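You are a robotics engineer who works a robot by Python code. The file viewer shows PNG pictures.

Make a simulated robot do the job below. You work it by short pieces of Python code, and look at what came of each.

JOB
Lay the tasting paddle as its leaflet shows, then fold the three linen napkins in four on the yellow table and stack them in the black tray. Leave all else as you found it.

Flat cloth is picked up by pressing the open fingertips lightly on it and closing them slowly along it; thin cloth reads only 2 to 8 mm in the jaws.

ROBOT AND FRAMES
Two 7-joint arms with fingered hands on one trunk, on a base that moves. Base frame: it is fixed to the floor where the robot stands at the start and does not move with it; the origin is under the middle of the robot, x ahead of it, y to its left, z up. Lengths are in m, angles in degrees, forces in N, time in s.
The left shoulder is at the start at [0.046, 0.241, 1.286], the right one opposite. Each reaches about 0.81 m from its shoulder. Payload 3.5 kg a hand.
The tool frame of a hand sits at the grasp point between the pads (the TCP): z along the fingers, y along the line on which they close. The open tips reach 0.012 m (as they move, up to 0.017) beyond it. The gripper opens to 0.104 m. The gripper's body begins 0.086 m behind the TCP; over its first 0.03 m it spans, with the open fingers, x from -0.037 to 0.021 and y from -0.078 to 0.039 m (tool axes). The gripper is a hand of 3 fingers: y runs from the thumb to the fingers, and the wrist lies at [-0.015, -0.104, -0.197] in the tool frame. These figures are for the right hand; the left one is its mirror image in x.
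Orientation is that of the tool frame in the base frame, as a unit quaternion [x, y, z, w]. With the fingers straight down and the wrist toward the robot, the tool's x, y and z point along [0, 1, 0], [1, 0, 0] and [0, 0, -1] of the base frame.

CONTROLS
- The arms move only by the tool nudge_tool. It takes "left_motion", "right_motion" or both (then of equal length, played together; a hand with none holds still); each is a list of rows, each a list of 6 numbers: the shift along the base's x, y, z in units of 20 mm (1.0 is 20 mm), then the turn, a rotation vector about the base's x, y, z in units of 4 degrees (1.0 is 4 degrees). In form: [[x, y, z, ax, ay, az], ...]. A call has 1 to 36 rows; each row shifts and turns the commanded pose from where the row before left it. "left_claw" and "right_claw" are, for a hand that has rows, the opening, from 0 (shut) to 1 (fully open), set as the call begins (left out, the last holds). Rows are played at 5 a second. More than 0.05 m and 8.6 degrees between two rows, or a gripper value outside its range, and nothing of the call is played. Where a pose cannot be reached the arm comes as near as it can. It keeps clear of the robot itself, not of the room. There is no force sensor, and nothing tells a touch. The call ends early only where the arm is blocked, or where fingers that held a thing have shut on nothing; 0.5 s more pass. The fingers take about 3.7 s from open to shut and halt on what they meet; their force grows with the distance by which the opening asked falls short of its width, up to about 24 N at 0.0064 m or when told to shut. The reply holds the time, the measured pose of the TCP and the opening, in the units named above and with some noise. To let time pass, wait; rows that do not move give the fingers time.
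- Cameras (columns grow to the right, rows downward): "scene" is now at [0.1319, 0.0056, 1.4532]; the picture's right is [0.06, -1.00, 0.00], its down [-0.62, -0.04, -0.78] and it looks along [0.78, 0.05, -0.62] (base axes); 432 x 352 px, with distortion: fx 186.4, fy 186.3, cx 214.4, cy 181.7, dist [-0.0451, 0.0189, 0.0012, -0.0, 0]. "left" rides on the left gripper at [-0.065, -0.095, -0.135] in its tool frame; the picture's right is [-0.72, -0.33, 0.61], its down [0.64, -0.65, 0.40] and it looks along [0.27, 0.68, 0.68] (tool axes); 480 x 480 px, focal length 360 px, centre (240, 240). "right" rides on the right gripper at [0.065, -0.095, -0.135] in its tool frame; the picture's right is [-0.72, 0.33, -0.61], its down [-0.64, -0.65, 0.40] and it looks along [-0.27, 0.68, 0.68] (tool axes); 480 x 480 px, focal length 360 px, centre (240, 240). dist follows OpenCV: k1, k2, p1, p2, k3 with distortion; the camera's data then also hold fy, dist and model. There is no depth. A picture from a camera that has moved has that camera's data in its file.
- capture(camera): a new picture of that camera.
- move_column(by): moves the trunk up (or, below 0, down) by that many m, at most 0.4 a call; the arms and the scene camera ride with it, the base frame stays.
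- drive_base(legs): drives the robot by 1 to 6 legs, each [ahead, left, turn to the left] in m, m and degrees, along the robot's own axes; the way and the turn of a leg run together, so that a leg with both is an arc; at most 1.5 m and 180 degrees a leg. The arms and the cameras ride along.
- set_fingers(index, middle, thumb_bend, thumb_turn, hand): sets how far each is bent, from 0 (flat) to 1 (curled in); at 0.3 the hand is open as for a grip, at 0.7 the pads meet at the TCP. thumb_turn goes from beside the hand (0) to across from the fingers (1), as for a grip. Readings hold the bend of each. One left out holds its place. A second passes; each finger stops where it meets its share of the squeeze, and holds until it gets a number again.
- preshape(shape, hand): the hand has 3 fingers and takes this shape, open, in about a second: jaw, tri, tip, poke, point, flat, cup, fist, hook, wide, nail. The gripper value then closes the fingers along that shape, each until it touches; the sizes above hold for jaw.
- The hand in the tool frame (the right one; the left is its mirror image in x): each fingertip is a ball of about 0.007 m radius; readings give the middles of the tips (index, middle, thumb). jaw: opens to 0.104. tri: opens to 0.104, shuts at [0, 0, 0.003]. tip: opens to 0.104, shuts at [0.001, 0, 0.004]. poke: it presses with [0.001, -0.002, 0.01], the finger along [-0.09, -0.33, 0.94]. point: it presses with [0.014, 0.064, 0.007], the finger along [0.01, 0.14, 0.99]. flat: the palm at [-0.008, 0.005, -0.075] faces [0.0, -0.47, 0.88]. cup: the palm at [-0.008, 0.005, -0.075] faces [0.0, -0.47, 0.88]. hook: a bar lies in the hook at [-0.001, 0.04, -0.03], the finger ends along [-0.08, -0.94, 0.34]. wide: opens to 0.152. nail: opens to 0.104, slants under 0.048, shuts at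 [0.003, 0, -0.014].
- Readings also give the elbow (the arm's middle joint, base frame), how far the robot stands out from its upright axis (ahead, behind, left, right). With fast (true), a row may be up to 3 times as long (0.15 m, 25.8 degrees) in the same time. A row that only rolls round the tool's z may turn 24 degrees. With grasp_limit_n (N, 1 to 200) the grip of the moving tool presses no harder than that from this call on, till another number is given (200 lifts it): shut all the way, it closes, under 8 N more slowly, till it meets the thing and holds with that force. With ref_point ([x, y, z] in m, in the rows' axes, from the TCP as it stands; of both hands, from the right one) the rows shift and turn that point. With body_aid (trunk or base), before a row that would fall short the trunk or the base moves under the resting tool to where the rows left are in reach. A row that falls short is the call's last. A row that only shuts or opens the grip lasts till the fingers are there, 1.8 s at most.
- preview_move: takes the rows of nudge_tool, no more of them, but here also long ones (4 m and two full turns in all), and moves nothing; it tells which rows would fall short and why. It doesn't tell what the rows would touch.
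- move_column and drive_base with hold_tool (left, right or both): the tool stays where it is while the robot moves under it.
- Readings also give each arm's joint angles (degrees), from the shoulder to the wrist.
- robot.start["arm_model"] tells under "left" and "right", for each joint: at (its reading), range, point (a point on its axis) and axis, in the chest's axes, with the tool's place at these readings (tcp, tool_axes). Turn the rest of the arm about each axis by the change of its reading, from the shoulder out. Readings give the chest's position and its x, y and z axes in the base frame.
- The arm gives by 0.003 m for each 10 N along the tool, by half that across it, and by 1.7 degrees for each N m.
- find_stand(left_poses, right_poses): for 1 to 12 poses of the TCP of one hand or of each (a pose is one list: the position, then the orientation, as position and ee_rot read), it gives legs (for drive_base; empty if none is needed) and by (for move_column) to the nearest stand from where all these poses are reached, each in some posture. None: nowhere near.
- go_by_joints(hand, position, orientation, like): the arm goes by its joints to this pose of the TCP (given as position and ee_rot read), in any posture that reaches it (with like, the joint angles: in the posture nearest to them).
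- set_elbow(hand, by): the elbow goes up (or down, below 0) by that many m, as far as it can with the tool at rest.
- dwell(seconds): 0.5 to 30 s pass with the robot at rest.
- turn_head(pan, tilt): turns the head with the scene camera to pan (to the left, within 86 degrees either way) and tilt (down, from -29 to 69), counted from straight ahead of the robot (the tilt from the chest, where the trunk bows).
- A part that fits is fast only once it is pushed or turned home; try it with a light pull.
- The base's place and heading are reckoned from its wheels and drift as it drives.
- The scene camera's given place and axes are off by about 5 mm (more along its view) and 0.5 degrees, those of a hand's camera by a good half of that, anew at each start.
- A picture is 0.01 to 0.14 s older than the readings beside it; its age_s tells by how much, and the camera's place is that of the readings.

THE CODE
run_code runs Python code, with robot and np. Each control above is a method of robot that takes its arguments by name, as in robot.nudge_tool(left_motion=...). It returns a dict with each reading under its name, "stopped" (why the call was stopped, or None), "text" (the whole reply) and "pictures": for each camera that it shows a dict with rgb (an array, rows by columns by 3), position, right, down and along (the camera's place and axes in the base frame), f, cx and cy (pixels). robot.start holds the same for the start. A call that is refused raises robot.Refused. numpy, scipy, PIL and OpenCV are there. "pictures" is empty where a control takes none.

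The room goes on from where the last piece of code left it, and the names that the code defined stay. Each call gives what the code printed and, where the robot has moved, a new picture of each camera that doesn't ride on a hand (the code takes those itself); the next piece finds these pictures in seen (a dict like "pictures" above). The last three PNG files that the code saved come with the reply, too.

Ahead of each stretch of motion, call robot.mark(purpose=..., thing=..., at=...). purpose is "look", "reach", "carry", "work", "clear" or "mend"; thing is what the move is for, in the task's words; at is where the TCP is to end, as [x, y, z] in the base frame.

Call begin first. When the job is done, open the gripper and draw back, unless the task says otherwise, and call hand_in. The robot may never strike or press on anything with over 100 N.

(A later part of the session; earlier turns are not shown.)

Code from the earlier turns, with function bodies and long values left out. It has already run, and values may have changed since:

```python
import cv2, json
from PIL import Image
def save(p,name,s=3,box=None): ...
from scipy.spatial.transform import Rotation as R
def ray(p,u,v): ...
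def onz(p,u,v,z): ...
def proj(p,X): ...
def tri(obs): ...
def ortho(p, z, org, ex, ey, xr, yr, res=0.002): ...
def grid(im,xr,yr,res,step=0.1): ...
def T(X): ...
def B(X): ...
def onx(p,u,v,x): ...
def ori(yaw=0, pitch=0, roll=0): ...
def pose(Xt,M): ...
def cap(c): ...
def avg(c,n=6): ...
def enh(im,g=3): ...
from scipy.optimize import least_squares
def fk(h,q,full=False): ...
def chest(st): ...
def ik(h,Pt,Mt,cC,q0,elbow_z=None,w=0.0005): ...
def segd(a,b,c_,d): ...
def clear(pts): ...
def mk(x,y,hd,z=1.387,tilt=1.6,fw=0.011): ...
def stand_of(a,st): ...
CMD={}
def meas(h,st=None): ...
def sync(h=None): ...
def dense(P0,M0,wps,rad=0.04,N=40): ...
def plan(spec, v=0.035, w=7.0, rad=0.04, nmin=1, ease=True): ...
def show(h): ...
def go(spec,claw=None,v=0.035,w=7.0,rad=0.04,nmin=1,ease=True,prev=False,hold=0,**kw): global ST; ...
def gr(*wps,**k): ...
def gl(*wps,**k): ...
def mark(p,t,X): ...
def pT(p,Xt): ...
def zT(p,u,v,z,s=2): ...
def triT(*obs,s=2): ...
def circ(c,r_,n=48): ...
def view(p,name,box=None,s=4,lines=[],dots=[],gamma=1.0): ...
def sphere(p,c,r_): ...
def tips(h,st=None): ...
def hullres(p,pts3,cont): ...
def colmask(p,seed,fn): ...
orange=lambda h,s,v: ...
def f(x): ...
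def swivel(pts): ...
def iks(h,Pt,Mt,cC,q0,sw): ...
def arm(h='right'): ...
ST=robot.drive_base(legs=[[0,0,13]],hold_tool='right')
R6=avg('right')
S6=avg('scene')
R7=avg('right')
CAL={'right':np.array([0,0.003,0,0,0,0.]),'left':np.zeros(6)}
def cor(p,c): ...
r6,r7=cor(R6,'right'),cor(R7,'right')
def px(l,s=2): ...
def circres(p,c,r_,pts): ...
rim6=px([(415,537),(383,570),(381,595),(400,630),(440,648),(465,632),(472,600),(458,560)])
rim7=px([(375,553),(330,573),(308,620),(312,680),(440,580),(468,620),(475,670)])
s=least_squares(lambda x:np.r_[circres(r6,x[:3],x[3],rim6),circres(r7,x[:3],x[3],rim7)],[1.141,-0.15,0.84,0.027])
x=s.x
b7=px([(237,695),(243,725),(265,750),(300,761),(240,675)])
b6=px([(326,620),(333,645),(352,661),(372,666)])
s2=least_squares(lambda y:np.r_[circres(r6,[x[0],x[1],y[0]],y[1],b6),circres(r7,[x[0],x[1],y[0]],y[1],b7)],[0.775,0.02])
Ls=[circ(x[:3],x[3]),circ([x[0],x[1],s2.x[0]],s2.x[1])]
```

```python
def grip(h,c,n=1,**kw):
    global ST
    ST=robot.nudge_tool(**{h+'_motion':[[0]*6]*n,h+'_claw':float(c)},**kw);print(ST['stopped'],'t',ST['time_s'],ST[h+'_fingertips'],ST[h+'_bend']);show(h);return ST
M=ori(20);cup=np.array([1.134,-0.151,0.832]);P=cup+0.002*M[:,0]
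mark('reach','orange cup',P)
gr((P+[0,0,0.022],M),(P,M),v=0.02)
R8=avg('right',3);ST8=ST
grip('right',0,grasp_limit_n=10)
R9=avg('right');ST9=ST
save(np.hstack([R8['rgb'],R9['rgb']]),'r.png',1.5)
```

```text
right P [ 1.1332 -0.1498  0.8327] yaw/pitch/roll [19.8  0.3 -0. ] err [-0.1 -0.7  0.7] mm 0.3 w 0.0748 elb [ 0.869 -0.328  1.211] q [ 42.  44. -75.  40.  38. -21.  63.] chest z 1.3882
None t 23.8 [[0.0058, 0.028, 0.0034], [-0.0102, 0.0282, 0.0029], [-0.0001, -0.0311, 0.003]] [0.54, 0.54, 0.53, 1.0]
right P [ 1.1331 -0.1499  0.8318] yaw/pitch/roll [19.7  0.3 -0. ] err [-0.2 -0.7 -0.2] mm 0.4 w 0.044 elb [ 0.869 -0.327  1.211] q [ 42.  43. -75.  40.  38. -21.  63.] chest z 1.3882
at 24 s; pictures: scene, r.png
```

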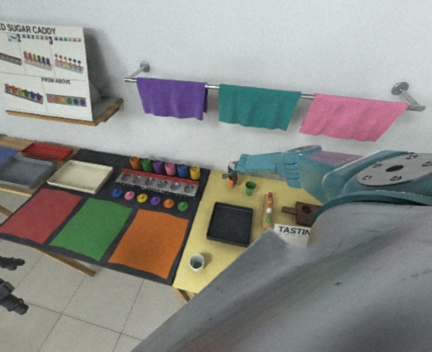

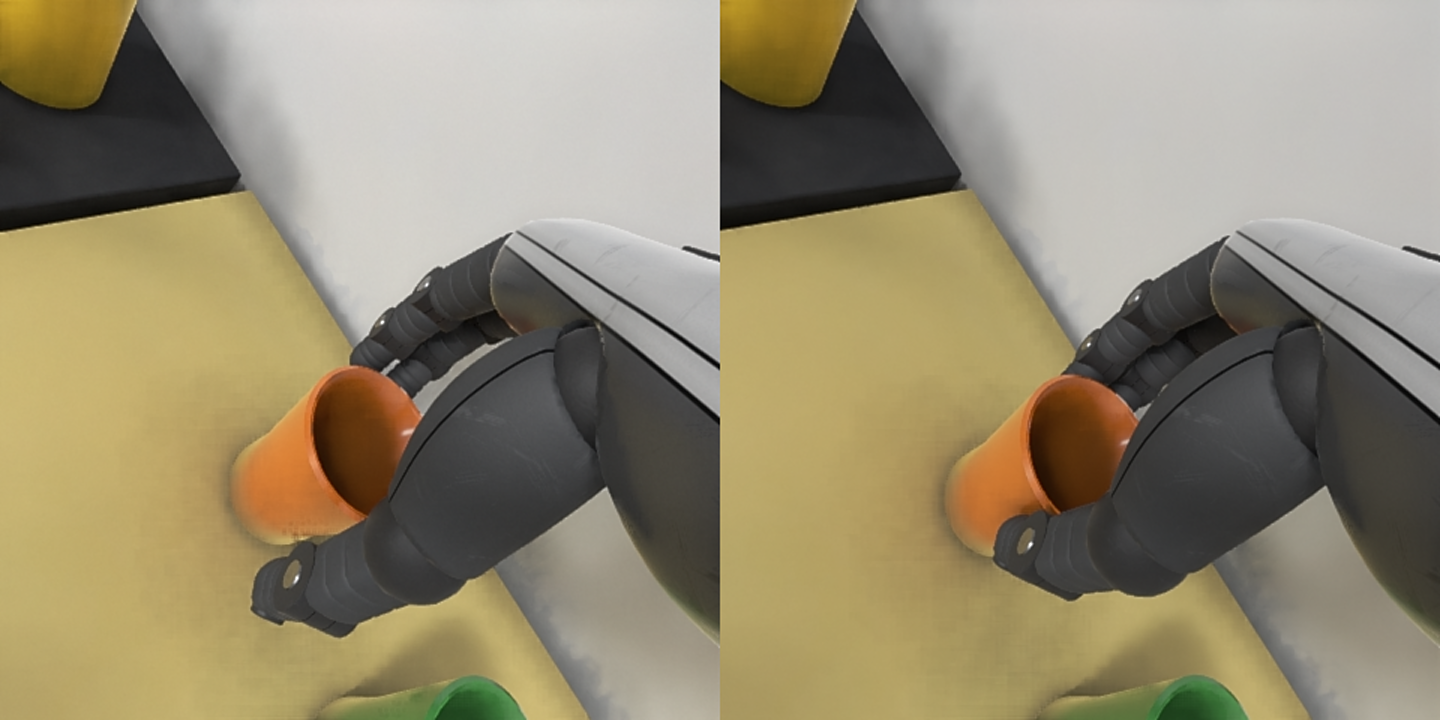

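```python
LOG=[('R6',R6),('R7',R7),('R8',R8),('R9',R9)]
def snap(name,h='right',n=6):
    p=avg(h,n);p['st']=ST;LOG.append((name,p));return p
mark('carry','orange cup',(1.035,-0.495,0.84))
P,M=CMD['right']
gr((P+[-0.005,0,0.075],M),((1.07,-0.26,0.94),ori(-5)),((1.045,-0.35,0.945),ori(-30)))
Ra=snap('Ra');print(swivel(arm()),clear(arm()))
gr(((1.03,-0.47,0.93),ori(-45)))
Rb=snap('Rb');print(swivel(arm()),clear(arm()))
save(Ra,'a.png',2);save(Rb,'b.png',2)
```

```text
right P [ 1.0445 -0.3507  0.9453] yaw/pitch/roll [-29.8  -0.   -0.2] err [-0.5 -0.7  0.3] mm 0.2 w 0.0432 elb [ 0.871 -0.497  1.339] q [ 24.  84. -69. 103.  30. -65. 128.] chest z 1.3883
120.22544121536713 0.17080172661306844
right P [ 1.0293 -0.4696  0.9296] yaw/pitch/roll [-45.2  -0.2  -0. ] err [-0.7  0.4 -0.4] mm 0.3 w 0.0435 elb [ 0.863 -0.514  1.371] q [ 15.  92. -75.  99.  33. -54. 144.] chest z 1.3882
141.62368278476862 0.16080045536326965
at 29 s; pictures: scene, a.png, b.png
```

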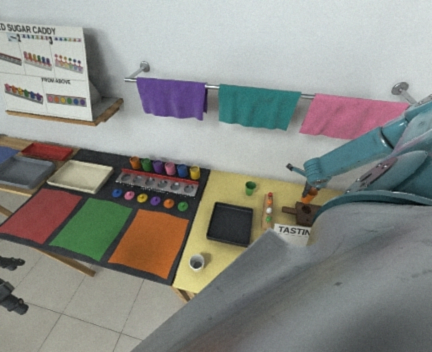

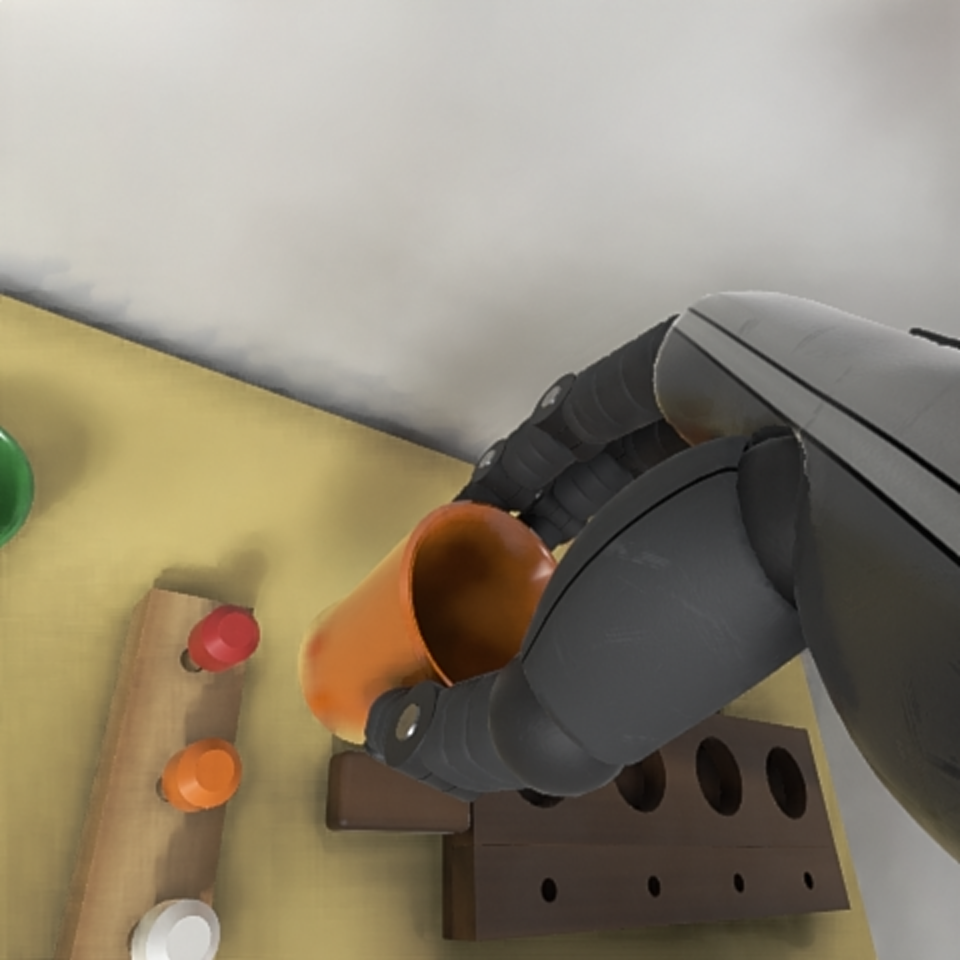

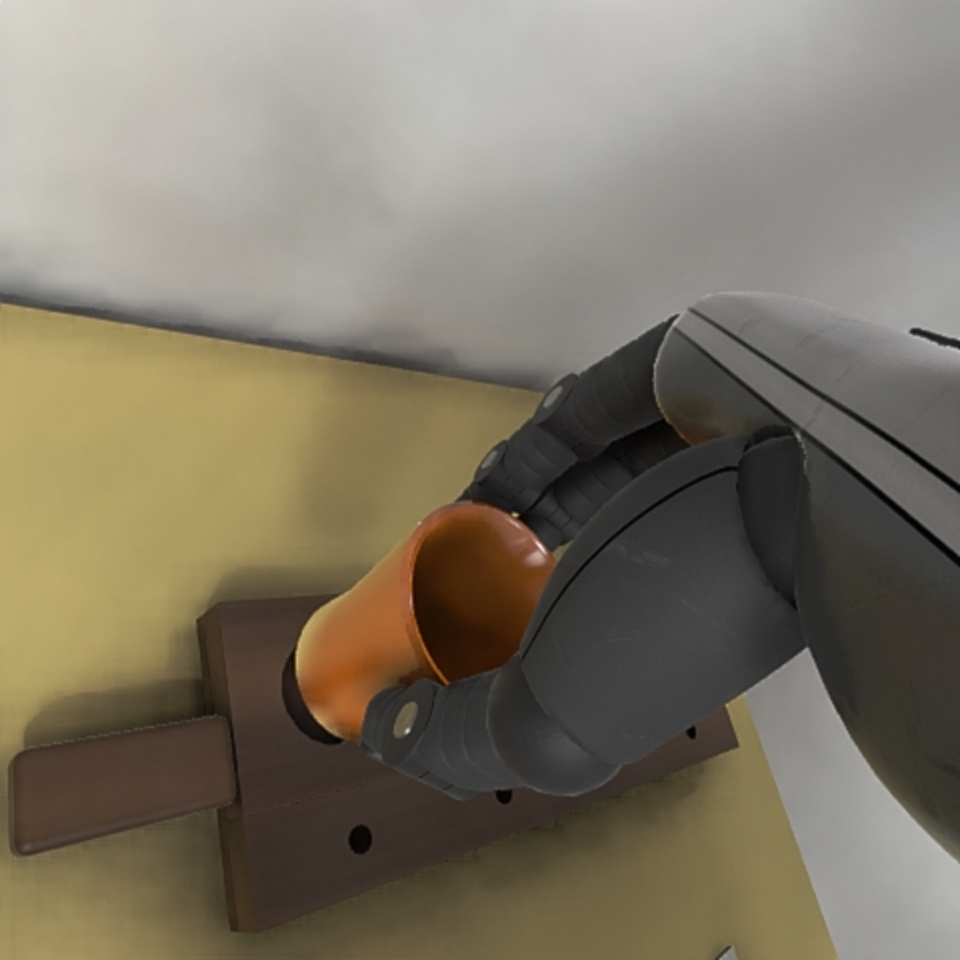

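```python
def zoom(p,box,s=6,gamma=0.6,step=10):
    im=view(p,None,box,s,gamma=gamma)
    for u in range((box[0]//step+1)*step,box[2],step):
        x=int((u-box[0]+0.5)*s-0.5);cv2.line(im,(x,0),(x,6),(255,0,0),1);cv2.putText(im,str(u),(x-10,17),0,0.35,(255,0,0),1)
    for v in range((box[1]//step+1)*step,box[3],step):
        y=int((v-box[1]+0.5)*s-0.5);cv2.line(im,(0,y),(6,y),(255,0,0),1);cv2.putText(im,str(v),(8,y+4),0,0.35,(255,0,0),1)
    return im
def blob(p,u,v,r_=9,dark=True):
    u,v=int(round(u)),int(round(v));g=p['rgb'][max(v-r_,0):v+r_+1,u-r_:u+r_+1].astype(float).mean(2)
    G=cv2.resize(g,None,fx=8,fy=8,interpolation=cv2.INTER_CUBIC);lo=np.percentile(g,3);hi=np.median(np.r_[g[0],g[-1],g[:,0],g[:,-1]])
    m=(G<(lo+hi)/2+0.15*(hi-lo)).astype(np.uint8);n,lab=cv2.connectedComponents(m)
    k=lab[r_*8+4,r_*8+4]
    if k==0: k=1+np.argmax([(lab==i).sum() for i in range(1,n)])
    c=max(cv2.findContours((lab==k).astype(np.uint8),cv2.RETR_EXTERNAL,cv2.CHAIN_APPROX_NONE)[0],key=len)
    (cx,cy),(a_,b_),ang=cv2.fitEllipse(c)
    return np.array([u-r_+(cx+0.5)/8-0.5,max(v-r_,0)+(cy+0.5)/8-0.5]),(a_/8,b_/8)
ra,rb=cor(Ra,'right'),cor(Rb,'right')
ha=[blob(Ra,u/2,v/2) for u,v in [(548,889),(654,886),(739,883),(808,880)]];hb=blob(Rb,180,419.5,11);print(ha,hb)
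X,e=tri([(ra,*ha[0][0]),(rb,*hb[0])]);H1=T(X);print('hole1',H1,e)
print('fr',triT((ra,849,909),(rb,738,747)),'fl',triT((ra,476,938),(rb,250,931)),'fl bottom',triT((ra,444,938),(rb,232,931)))
for h_ in ha: print(T(onz(ra,*h_[0],H1[2])))
Image.fromarray(zoom(Ra,(210,340,440,480),6)).save('a.png');Image.fromarray(zoom(Rb,(90,280,390,480),4)).save('b.png')
```

```text
[(array([274.0373, 444.7364]), (7.878884315490723, 12.381056785583496)), (array([326.5927, 442.7445]), (6.041032314300537, 10.796110153198242)), (array([368.9388, 441.0427]), (4.845858573913574, 9.83280086517334)), (array([403.8311, 439.8384]), (3.960181713104248, 9.059308052062988))] (array([179.732 , 419.3253]), (11.741862297058105, 14.795034408569336))
hole1 [ 0.9733 -0.5011  0.8031] [0.0003, 0.0003]
fr (array([ 0.9415, -0.7547,  0.8038]), [0.0003, 0.0003]) fl (array([ 0.9608, -0.454 ,  0.8087]), [0.0002, 0.0002]) fl bottom (array([ 0.9589, -0.4588,  0.7801]), [0.0005, 0.0005])
[ 0.9735 -0.501   0.8031]
[ 0.9693 -0.5728  0.8031]
[ 0.9651 -0.6447  0.8031]
[ 0.9607 -0.7167  0.8031]
at 29 s; pictures: a.png, b.png
```

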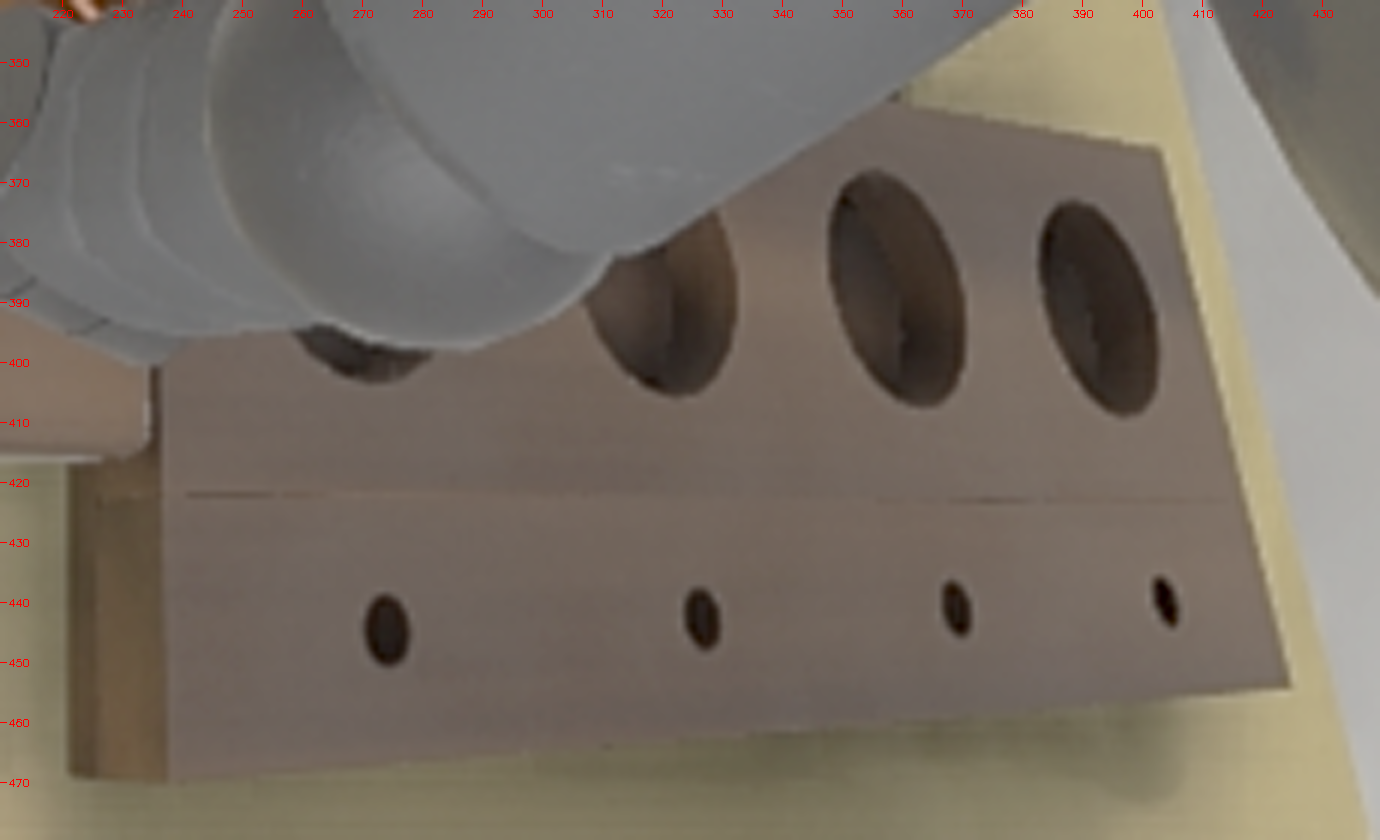

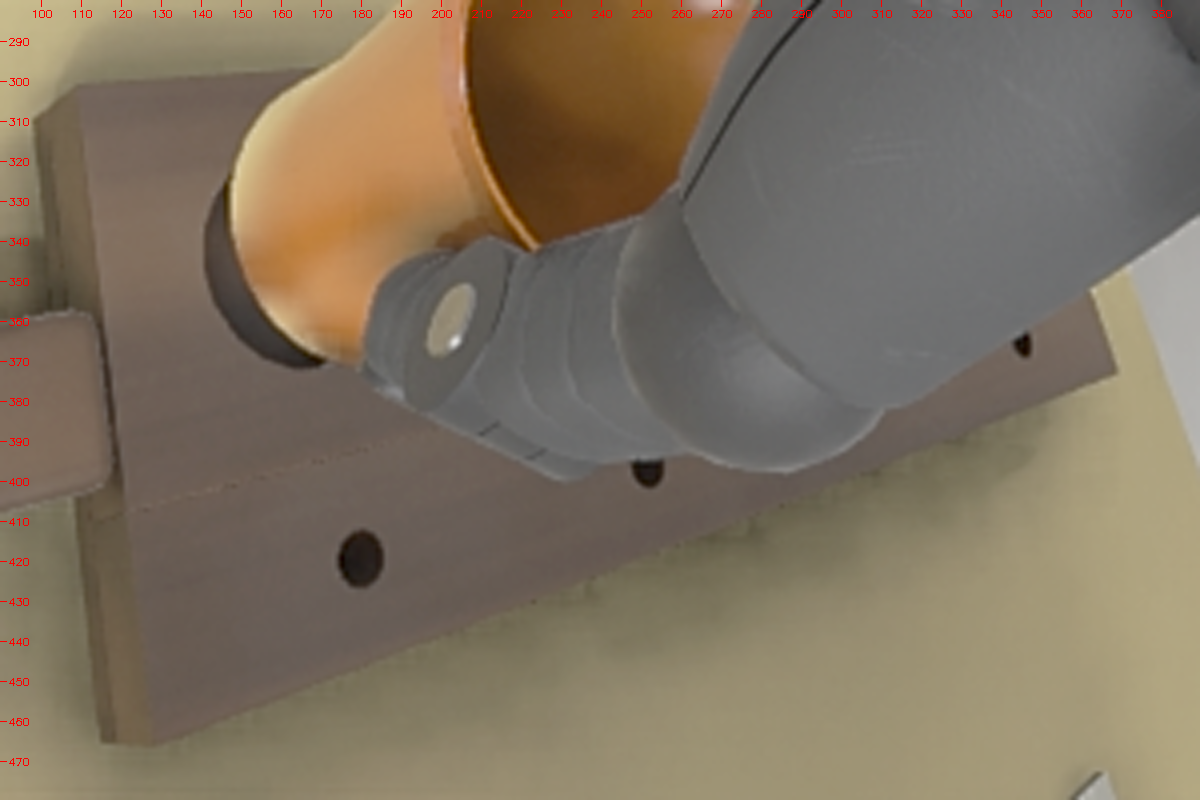

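```python
ZP=0.8031
HOL=np.array([T(onz(ra,*h_[0],ZP)) for h_ in ha]);ul=(HOL[3]-HOL[0]);ul/=np.linalg.norm(ul);un=np.array([-ul[1],ul[0],0]);print(ul,un)
w3=np.array([(355.5,367.8),(347.7,383),(351,396),(363.5,407.4),(370.6,393),(366,377)]);w4=np.array([(388.5,373),(382.8,386),(387,400),(397,409),(402.8,396),(398,381)])
w2=np.array([(307.5,389),(313,400),(322,405.6),(330,400),(332.6,389),(329.5,375)]);w1a=np.array([(259.5,394.5),(272.5,403.4),(281,398.7)])
w1b=np.array([(146.5,325),(140.8,343),(146,359),(156,368.5),(165,371.5)])
def f(x):
    W=HOL+un*x[0]+ul*x[1]
    return np.r_[circres(ra,W[2],x[2],w3),circres(ra,W[3],x[2],w4),circres(ra,W[1],x[2],w2),circres(ra,W[0],x[2],w1a),circres(rb,W[0],x[2],w1b)]
s=least_squares(f,[0.05,0,0.021]);print(s.x,s.fun.round(1));WEL=HOL+un*s.x[0];RW=s.x[2];print(WEL)
# cup in hand
P,M=meas('right',Rb['st'])
rim=px([(465,502),(425,520),(410,555),(406,590),(414,635),(440,677),(520,519),(550,552)])
bot=px([(296,660),(302,690),(320,720),(345,739),(305,628)])
def cupf(x,H=0.064,r0=0.0188,r1=0.026):
    top=P+M@x[:3];b=P+M@np.array([x[3],x[4],x[2]+H]);return top,b,r0,r1
def f(x):
    top,b,r0,r1=cupf(x);return np.r_[circres(rb,top,r1,rim),circres(rb,b,x[5],bot),(x[2]+0.016)*500,(x[5]-0.019)*500]
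s=least_squares(f,[0,0,-0.016,0,0,0.019]);print(s.x,s.fun.round(1));top,b,r0,r1=cupf(s.x)
view(rb,'a.png',(100,230,320,440),5,[circ(top,r1),circ(b,s.x[5]),circ(WEL[0],RW),circ(HOL[0],0.005)]);
```

```text
[-0.0595 -0.9982  0.    ] [ 0.9982 -0.0595  0.    ]
[0.0561 0.0003 0.0218] [ 0.6  0.1  0.1 -0.  -0.3 -0.1  0.2  0.2  0.2 -0.1 -0.2 -0.  -0.6 -0.3  0.1 -0.4 -0.   0.1 -0.9  0.2 -0.2 -0.5  0.1  0.   0.3  0.6]
[[ 1.0295 -0.5043  0.8031]
 [ 1.0252 -0.5762  0.8031]
 [ 1.021  -0.6481  0.8031]
 [ 1.0166 -0.72    0.8031]]
[-0.0047 -0.0011 -0.0121 -0.005  -0.0003  0.0209] [-0.2  1.  -0.5 -0.4  0.1 -1.1 -0.6 -1.4  0.4 -0.5 -0.4  0.6  0.2  1.9  0.9]
at 29 s; pictures: a.png
```

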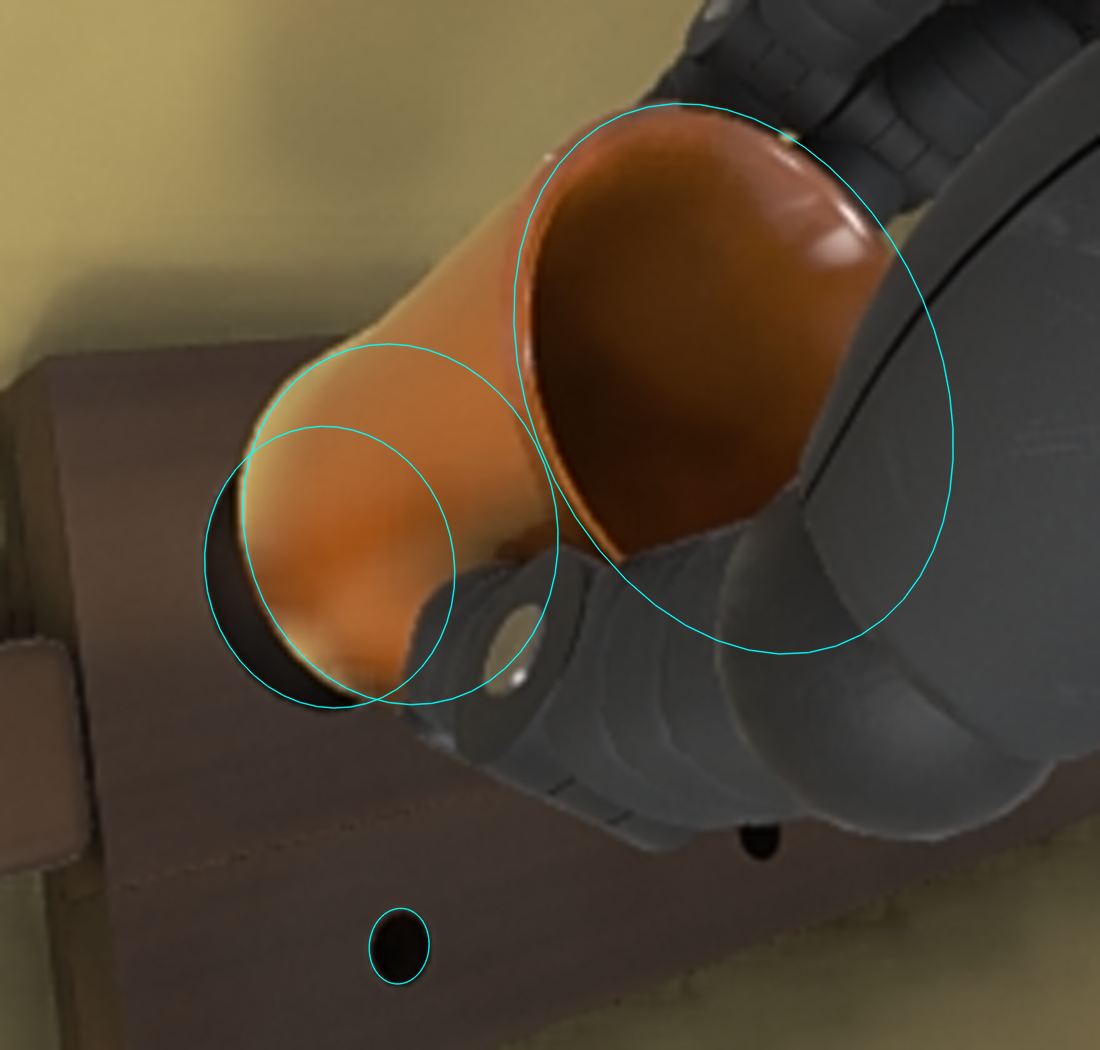

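```python
M=ori(-45);off=np.array([-0.004,-0.001,0]);P=WEL[0]-M@off;P[2]=0.863
gr((P+[0,0,0.025],M),(P,M),v=0.025,rad=0.02)
Rc=snap('Rc');rc=cor(Rc,'right');print(swivel(arm()),clear(arm()))
P_,M_=meas('right');b=P_+M_@(off+[0,0,0.053])
view(rc,'a.png',(90,230,320,460),5,[circ(b,0.0198),circ(WEL[0],RW),circ(HOL[0],0.005)],gamma=0.7);
view(rc,'b.png',(90,230,320,460),5,gamma=0.7);
```

```text
right P [ 1.0329 -0.502   0.8633] yaw/pitch/roll [-45.2  -0.2  -0. ] err [-0.1  0.2  0.3] mm 0.3 w 0.0432 elb [ 0.861 -0.504  1.318] q [ 12.  82. -77.  82.  29. -45. 147.] chest z 1.3883
147.85586305351796 0.13783751799670182
at 30 s; pictures: scene, a.png, b.png
```

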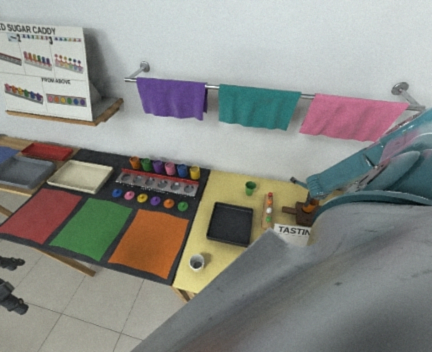

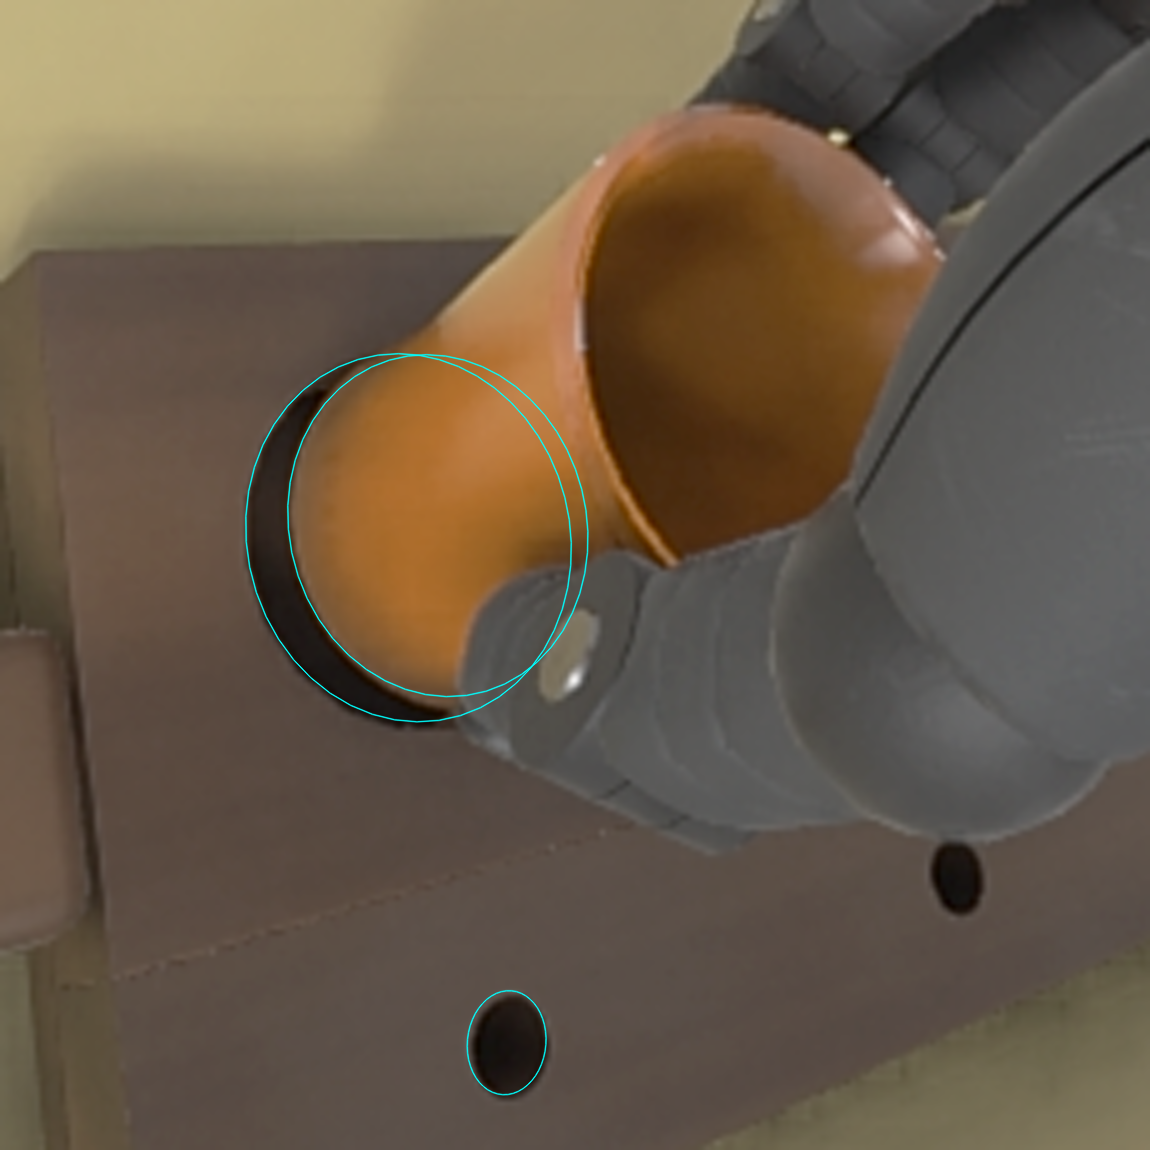

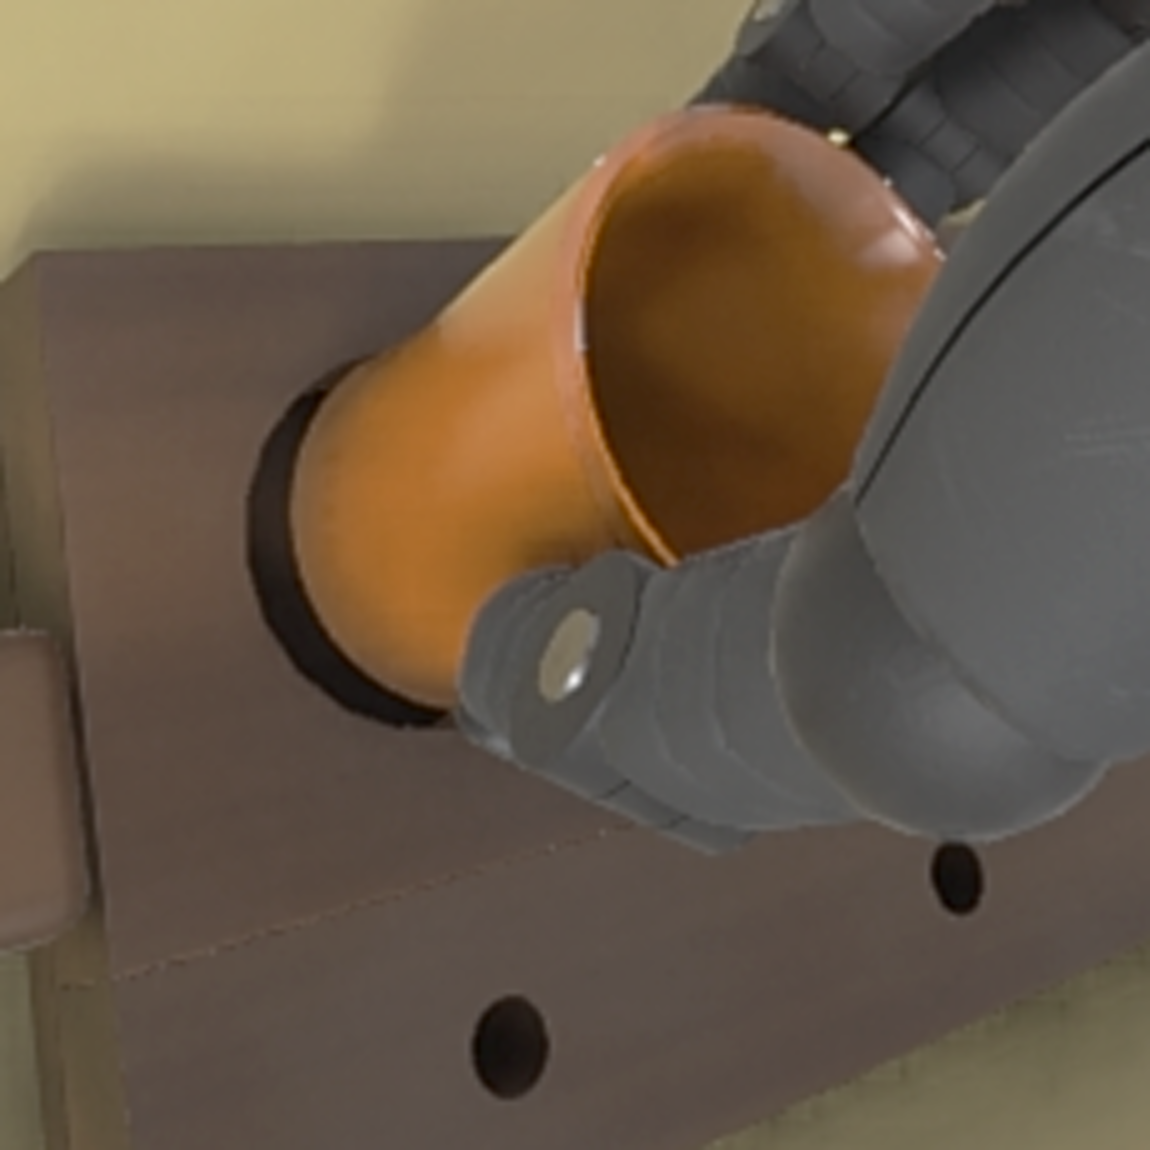

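```python
for d in (0.010,0.014,0.018): print(d,pT(ra,circ(WEL[2]-[0,0,d],RW))[:,0].max(),pT(ra,circ(WEL[1]-[0,0,d],RW))[:,0].max())
P,M=CMD['right'];P=P.copy();P[2]=0.843
gr((P,M),v=0.008,ease=False)
Rd=snap('Rd');rd=cor(Rd,'right')
P_,M_=meas('right');b=P_+M_@(off+[0,0,0.053])
view(rd,'a.png',(90,230,320,460),5,[circ(P_+M_@np.array([-0.0047,-0.0011,-0.0121]),0.026),circ(WEL[0],RW),circ(HOL[0],0.005)],gamma=0.7);
```

```text
0.01 363.8331949737244 325.46177471749525
0.014 361.11203131952345 322.74565912351807
0.018 358.42364440711935 320.06522982389663
right P [ 1.0329 -0.5022  0.8428] yaw/pitch/roll [-45.2  -0.    0. ] err [-0.2  0.  -0.2] mm 0.2 w 0.0432 elb [ 0.862 -0.495  1.3  ] q [ 16.  78. -83.  78.  28. -43. 148.] chest z 1.3883
at 31 s; pictures: scene, a.png
```

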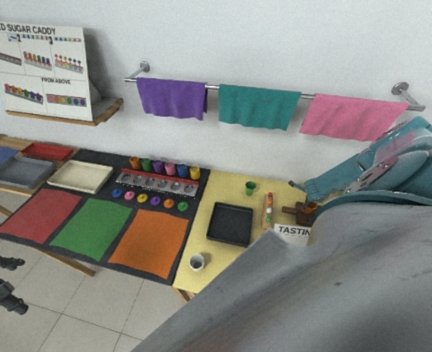

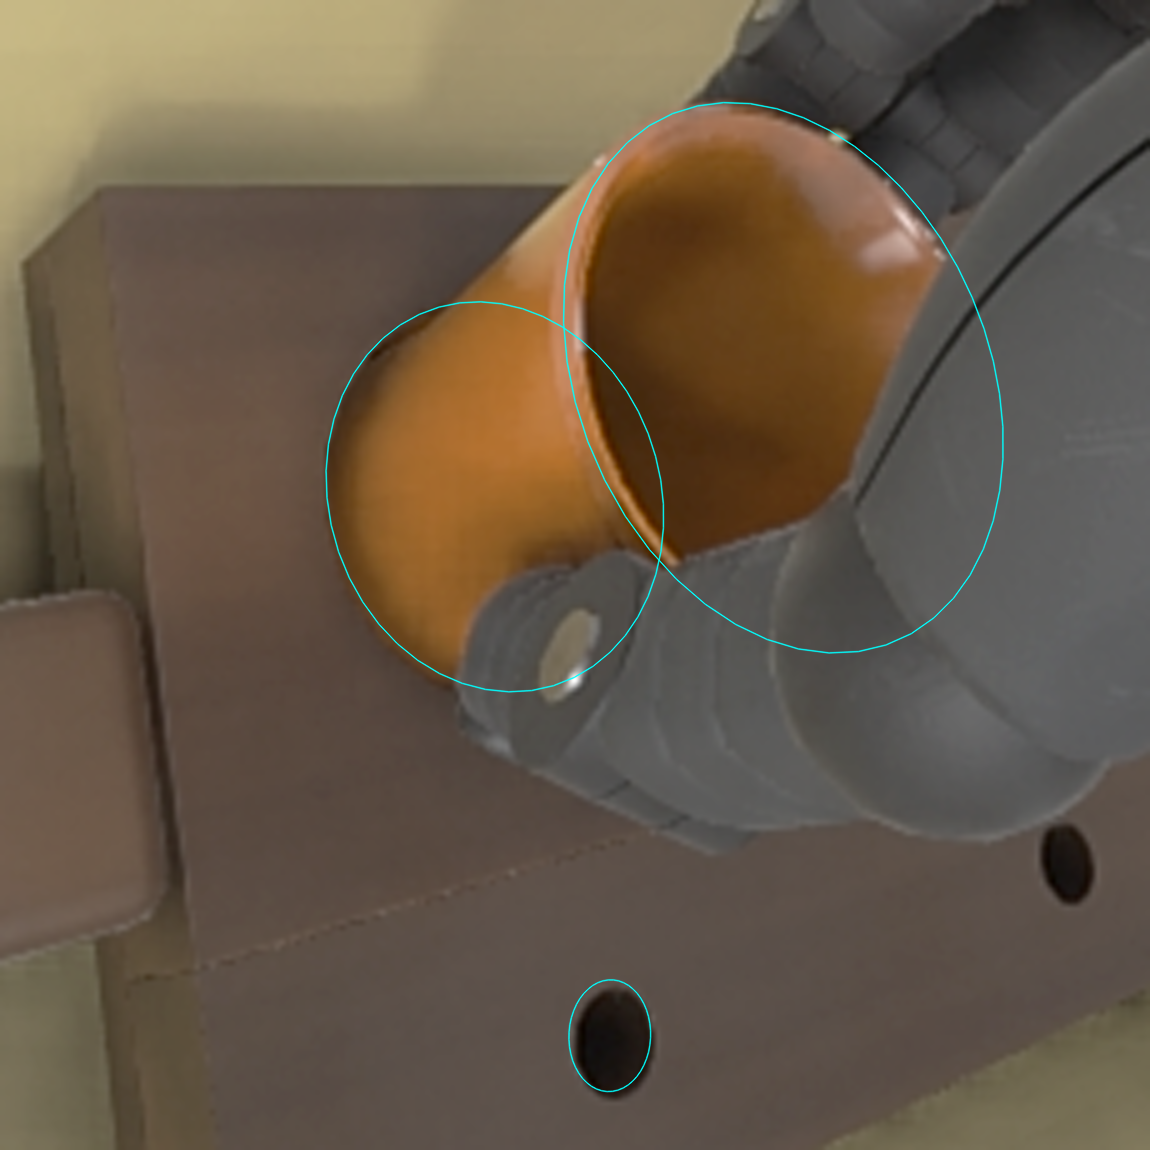

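```python
P,M=CMD['right'];P=P.copy();P[2]=0.838
gr((P,M),v=0.003,ease=False);print(ST['right_fingertips'])
Re=snap('Re');re=cor(Re,'right')
P_,M_=meas('right')
a_=view(re,None,(130,230,300,400),4,[circ(P_+M_@np.array([-0.0047,-0.0011,-0.0121]),0.026)],gamma=0.7)
P_,M_=meas('right',Rd['st'])
b_=view(rd,None,(130,230,300,400),4,[circ(P_+M_@np.array([-0.0047,-0.0011,-0.0121]),0.026)],gamma=0.7)
Image.fromarray(np.hstack([b_,a_])).save('a.png')
```

```text
right P [ 1.0331 -0.5019  0.8395] yaw/pitch/roll [-45.2  -0.    0. ] err [0.1 0.3 1.5] mm 0.2 w 0.0432 elb [ 0.861 -0.494  1.296] q [ 16.  77. -83.  76.  28. -43. 148.] chest z 1.3883
[[0.0058, 0.0263, 0.0036], [-0.0104, 0.0275, 0.0042], [-0.0004, -0.0309, 0.0035]]
at 32 s; pictures: scene, a.png
```

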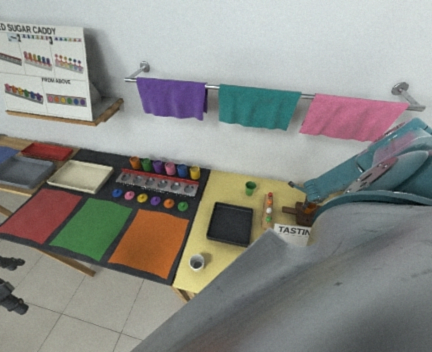

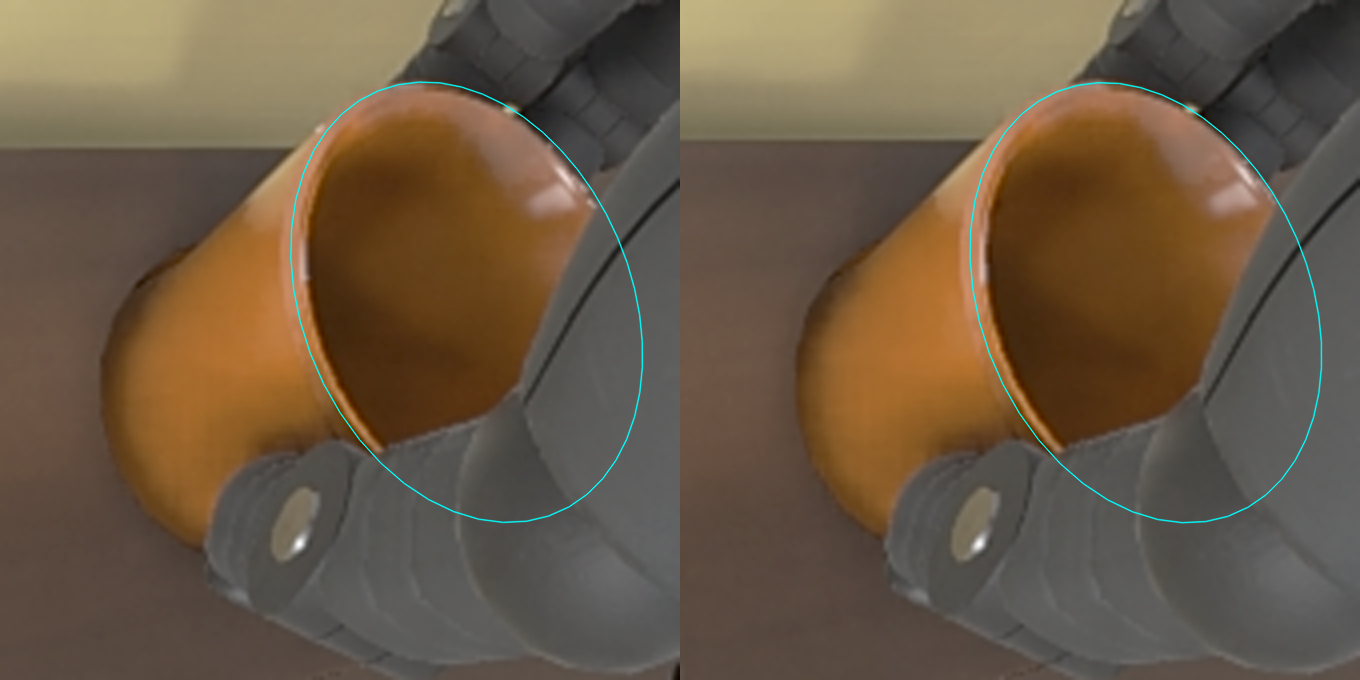

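```python
g6=px([(535,830),(530,858),(510,877),(487,881)]);g7=px([(500,922),(465,933),(445,958),(540,935),(558,957)]);ga=px([(33,485),(25,455),(3,428),(25,520),(2,546)])
s=least_squares(lambda x:np.r_[circres(r6,x[:3],0.026,g6),circres(r7,x[:3],0.026,g7),circres(ra,x[:3],0.026,ga)],[1.11,-0.24,0.848]);print(s.x,s.fun.round(1));GC=s.x
mark('clear','orange cup',(1.033,-0.502,0.90))
grip('right',0.68)
Rf=snap('Rf',n=3)
M=ori(5);Pg=np.array([GC[0],GC[1],0.885])+0.001*M[:,0]-0.002*M[:,1]
P,M0=CMD['right']
mark('reach','green cup',(GC[0],GC[1],0.832))
gr((P+[0,0,0.075],M0),((1.07,-0.33,0.925),ori(-15)),(Pg+[0,0,0.025],M),(Pg,M),claw=0.72,rad=0.03)
Rg=snap('Rg');rg=cor(Rg,'right');print(swivel(arm()),clear(arm()))
view(rg,'a.png',None,2,[circ(GC,0.026)]);save(Rf,'b.png',2)
```

```text
[ 1.1004 -0.2425  0.8377] [ 0.8  2.7  1.6  0.9  1.   2.   0.3  1.6  1.  -0.8 -1.3 -0.9  1.2  2.7]
None t 33.3 [[0.0061, 0.0421, 0.0045], [-0.0112, 0.0418, 0.0038], [-0.0003, -0.0428, 0.0029]] [0.43, 0.43, 0.44, 0.99]
right P [ 1.033  -0.5018  0.8383] yaw/pitch/roll [-45.2  -0.    0. ] err [-0.   0.4  0.3] mm 0.2 w 0.0699 elb [ 0.861 -0.493  1.295] q [ 16.  77. -83.  76.  28. -43. 148.] chest z 1.3883
right P [ 1.0977 -0.2415  0.8849] yaw/pitch/roll [5.  0.3 0.1] err [-0.6  0.2 -0.1] mm 0.3 w 0.0745 elb [ 0.881 -0.438  1.27 ] q [ 33.  67. -74.  79.  21. -41.  98.] chest z 1.3883
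110.83721425437473 0.1791905818174274
at 36 s; pictures: scene, a.png, b.png
```

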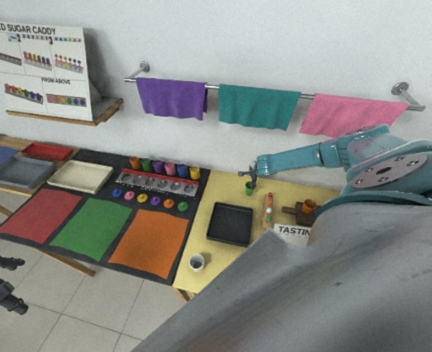

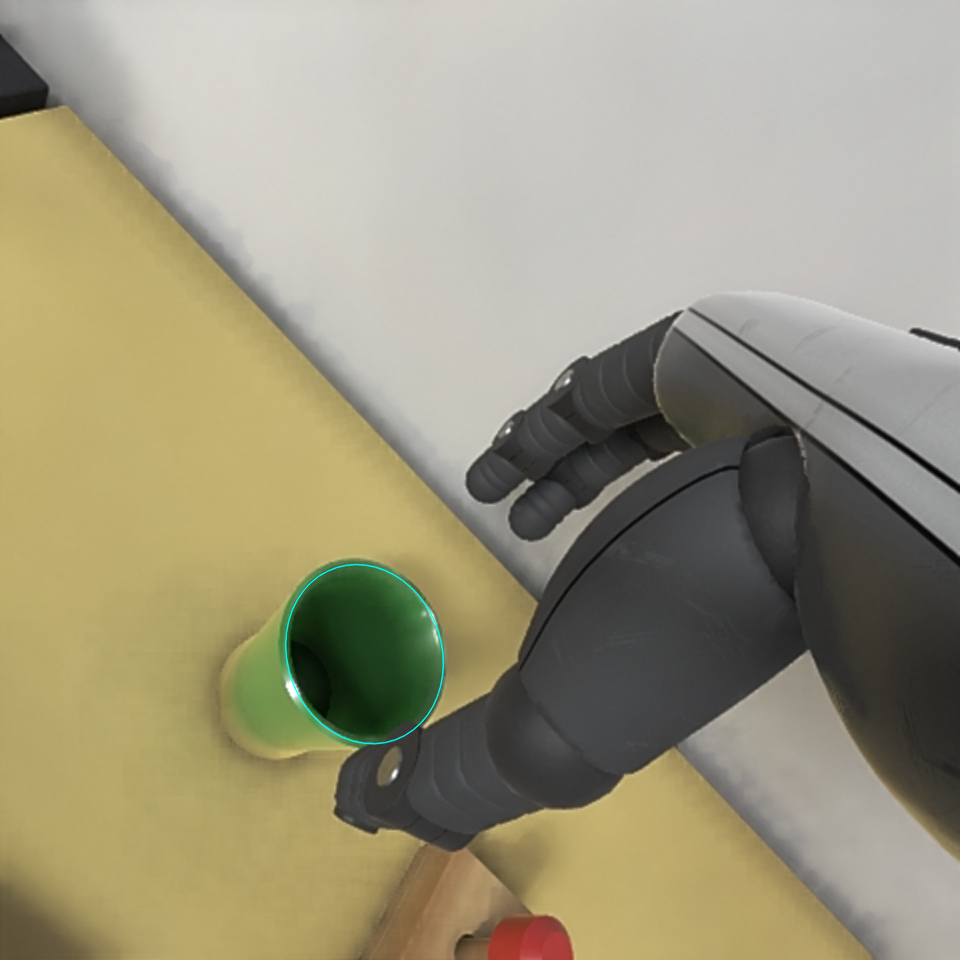

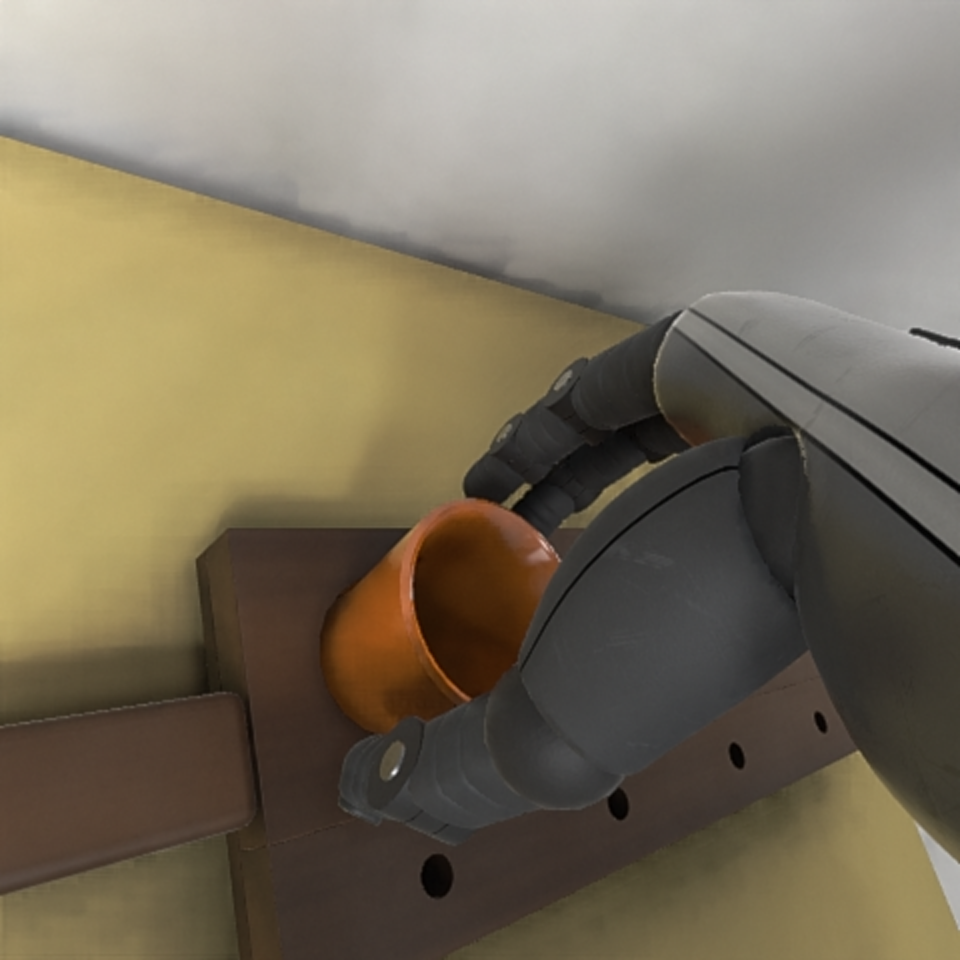

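```python
gg=px([(355,559),(310,575),(285,612),(281,650),(295,705),(330,738),(370,747),(437,700),(445,660),(435,615),(400,573)])
s=least_squares(lambda x:np.r_[circres(r6,x[:3],x[3],g6),circres(r7,x[:3],x[3],g7),circres(ra,x[:3],x[3],ga),circres(rg,x[:3],x[3],gg)],[1.11,-0.24,0.848,0.026]);print(s.x,s.fun.round(1));GC=s.x[:3]
M=ori(5);P=np.array([GC[0],GC[1],0.832])-M@np.array([-0.004,-0.001,0])
gr((P+[0,0,0.03],M),(P,M),v=0.022)
Rh=snap('Rh',n=3)
grip('right',0,grasp_limit_n=10)
Ri=snap('Ri',n=3)
save(np.hstack([Rh['rgb'],Ri['rgb'],R9['rgb']]),'a.png',1)
if 0.038<ST['right_grip_width']<0.05:
    M2=ori(-45);P2=WEL[1]-M2@off;P2[2]=0.863
    mark('carry','green cup',(P2[0],P2[1],0.84))
    gr((P+[0,0,0.10],M),((1.04,-0.45,0.94),ori(-30)),(P2+[0,0,0.07],M2),(P2,M2),rad=0.035)
    Rj=snap('Rj');rj=cor(Rj,'right');print(swivel(arm()),clear(arm()))
    P_,M_=meas('right');b=P_+M_@(off+[0,0,0.051])
    view(rj,'b.png',(90,230,320,460),5,[circ(b,0.0205),circ(WEL[1],RW),circ(HOL[1],0.005)],gamma=0.7);
```

```text
[ 1.0984 -0.2413  0.8406  0.027 ] [-0.3  1.3 -0.1 -1.   0.1  1.  -0.9  0.5 -0.3 -0.5 -0.9 -0.9  0.8  1.6  0.2 -0.1 -0.4 -1.   0.8  0.4 -0.7 -0.6 -0.   0.5  0.7]
right P [ 1.0988 -0.2369  0.8325] yaw/pitch/roll [4.9 0.3 0.2] err [-0.3  0.3  0.5] mm 0.4 w 0.0745 elb [ 0.87  -0.409  1.231] q [ 31.  58. -73.  64.  18. -35.  99.] chest z 1.3883
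None t 39.6 [[0.0063, 0.0266, 0.0048], [-0.012, 0.0279, 0.0035], [0.0001, -0.0315, 0.0026]] [0.55, 0.54, 0.53, 1.0]
right P [ 1.0988 -0.2369  0.8322] yaw/pitch/roll [4.9 0.3 0.2] err [-0.3  0.3  0.2] mm 0.4 w 0.0427 elb [ 0.87  -0.409  1.231] q [ 31.  58. -73.  64.  18. -35.  99.] chest z 1.3883
right P [ 1.0281 -0.5743  0.8628] yaw/pitch/roll [-45.1  -0.    0. ] err [-0.7 -0.2 -0.2] mm 0.1 w 0.0424 elb [ 0.857 -0.513  1.326] q [  9.  84. -85.  76.  24. -33. 156.] chest z 1.3883
163.62581905378565 0.13367329397138641
at 43 s; pictures: scene, a.png, b.png
```

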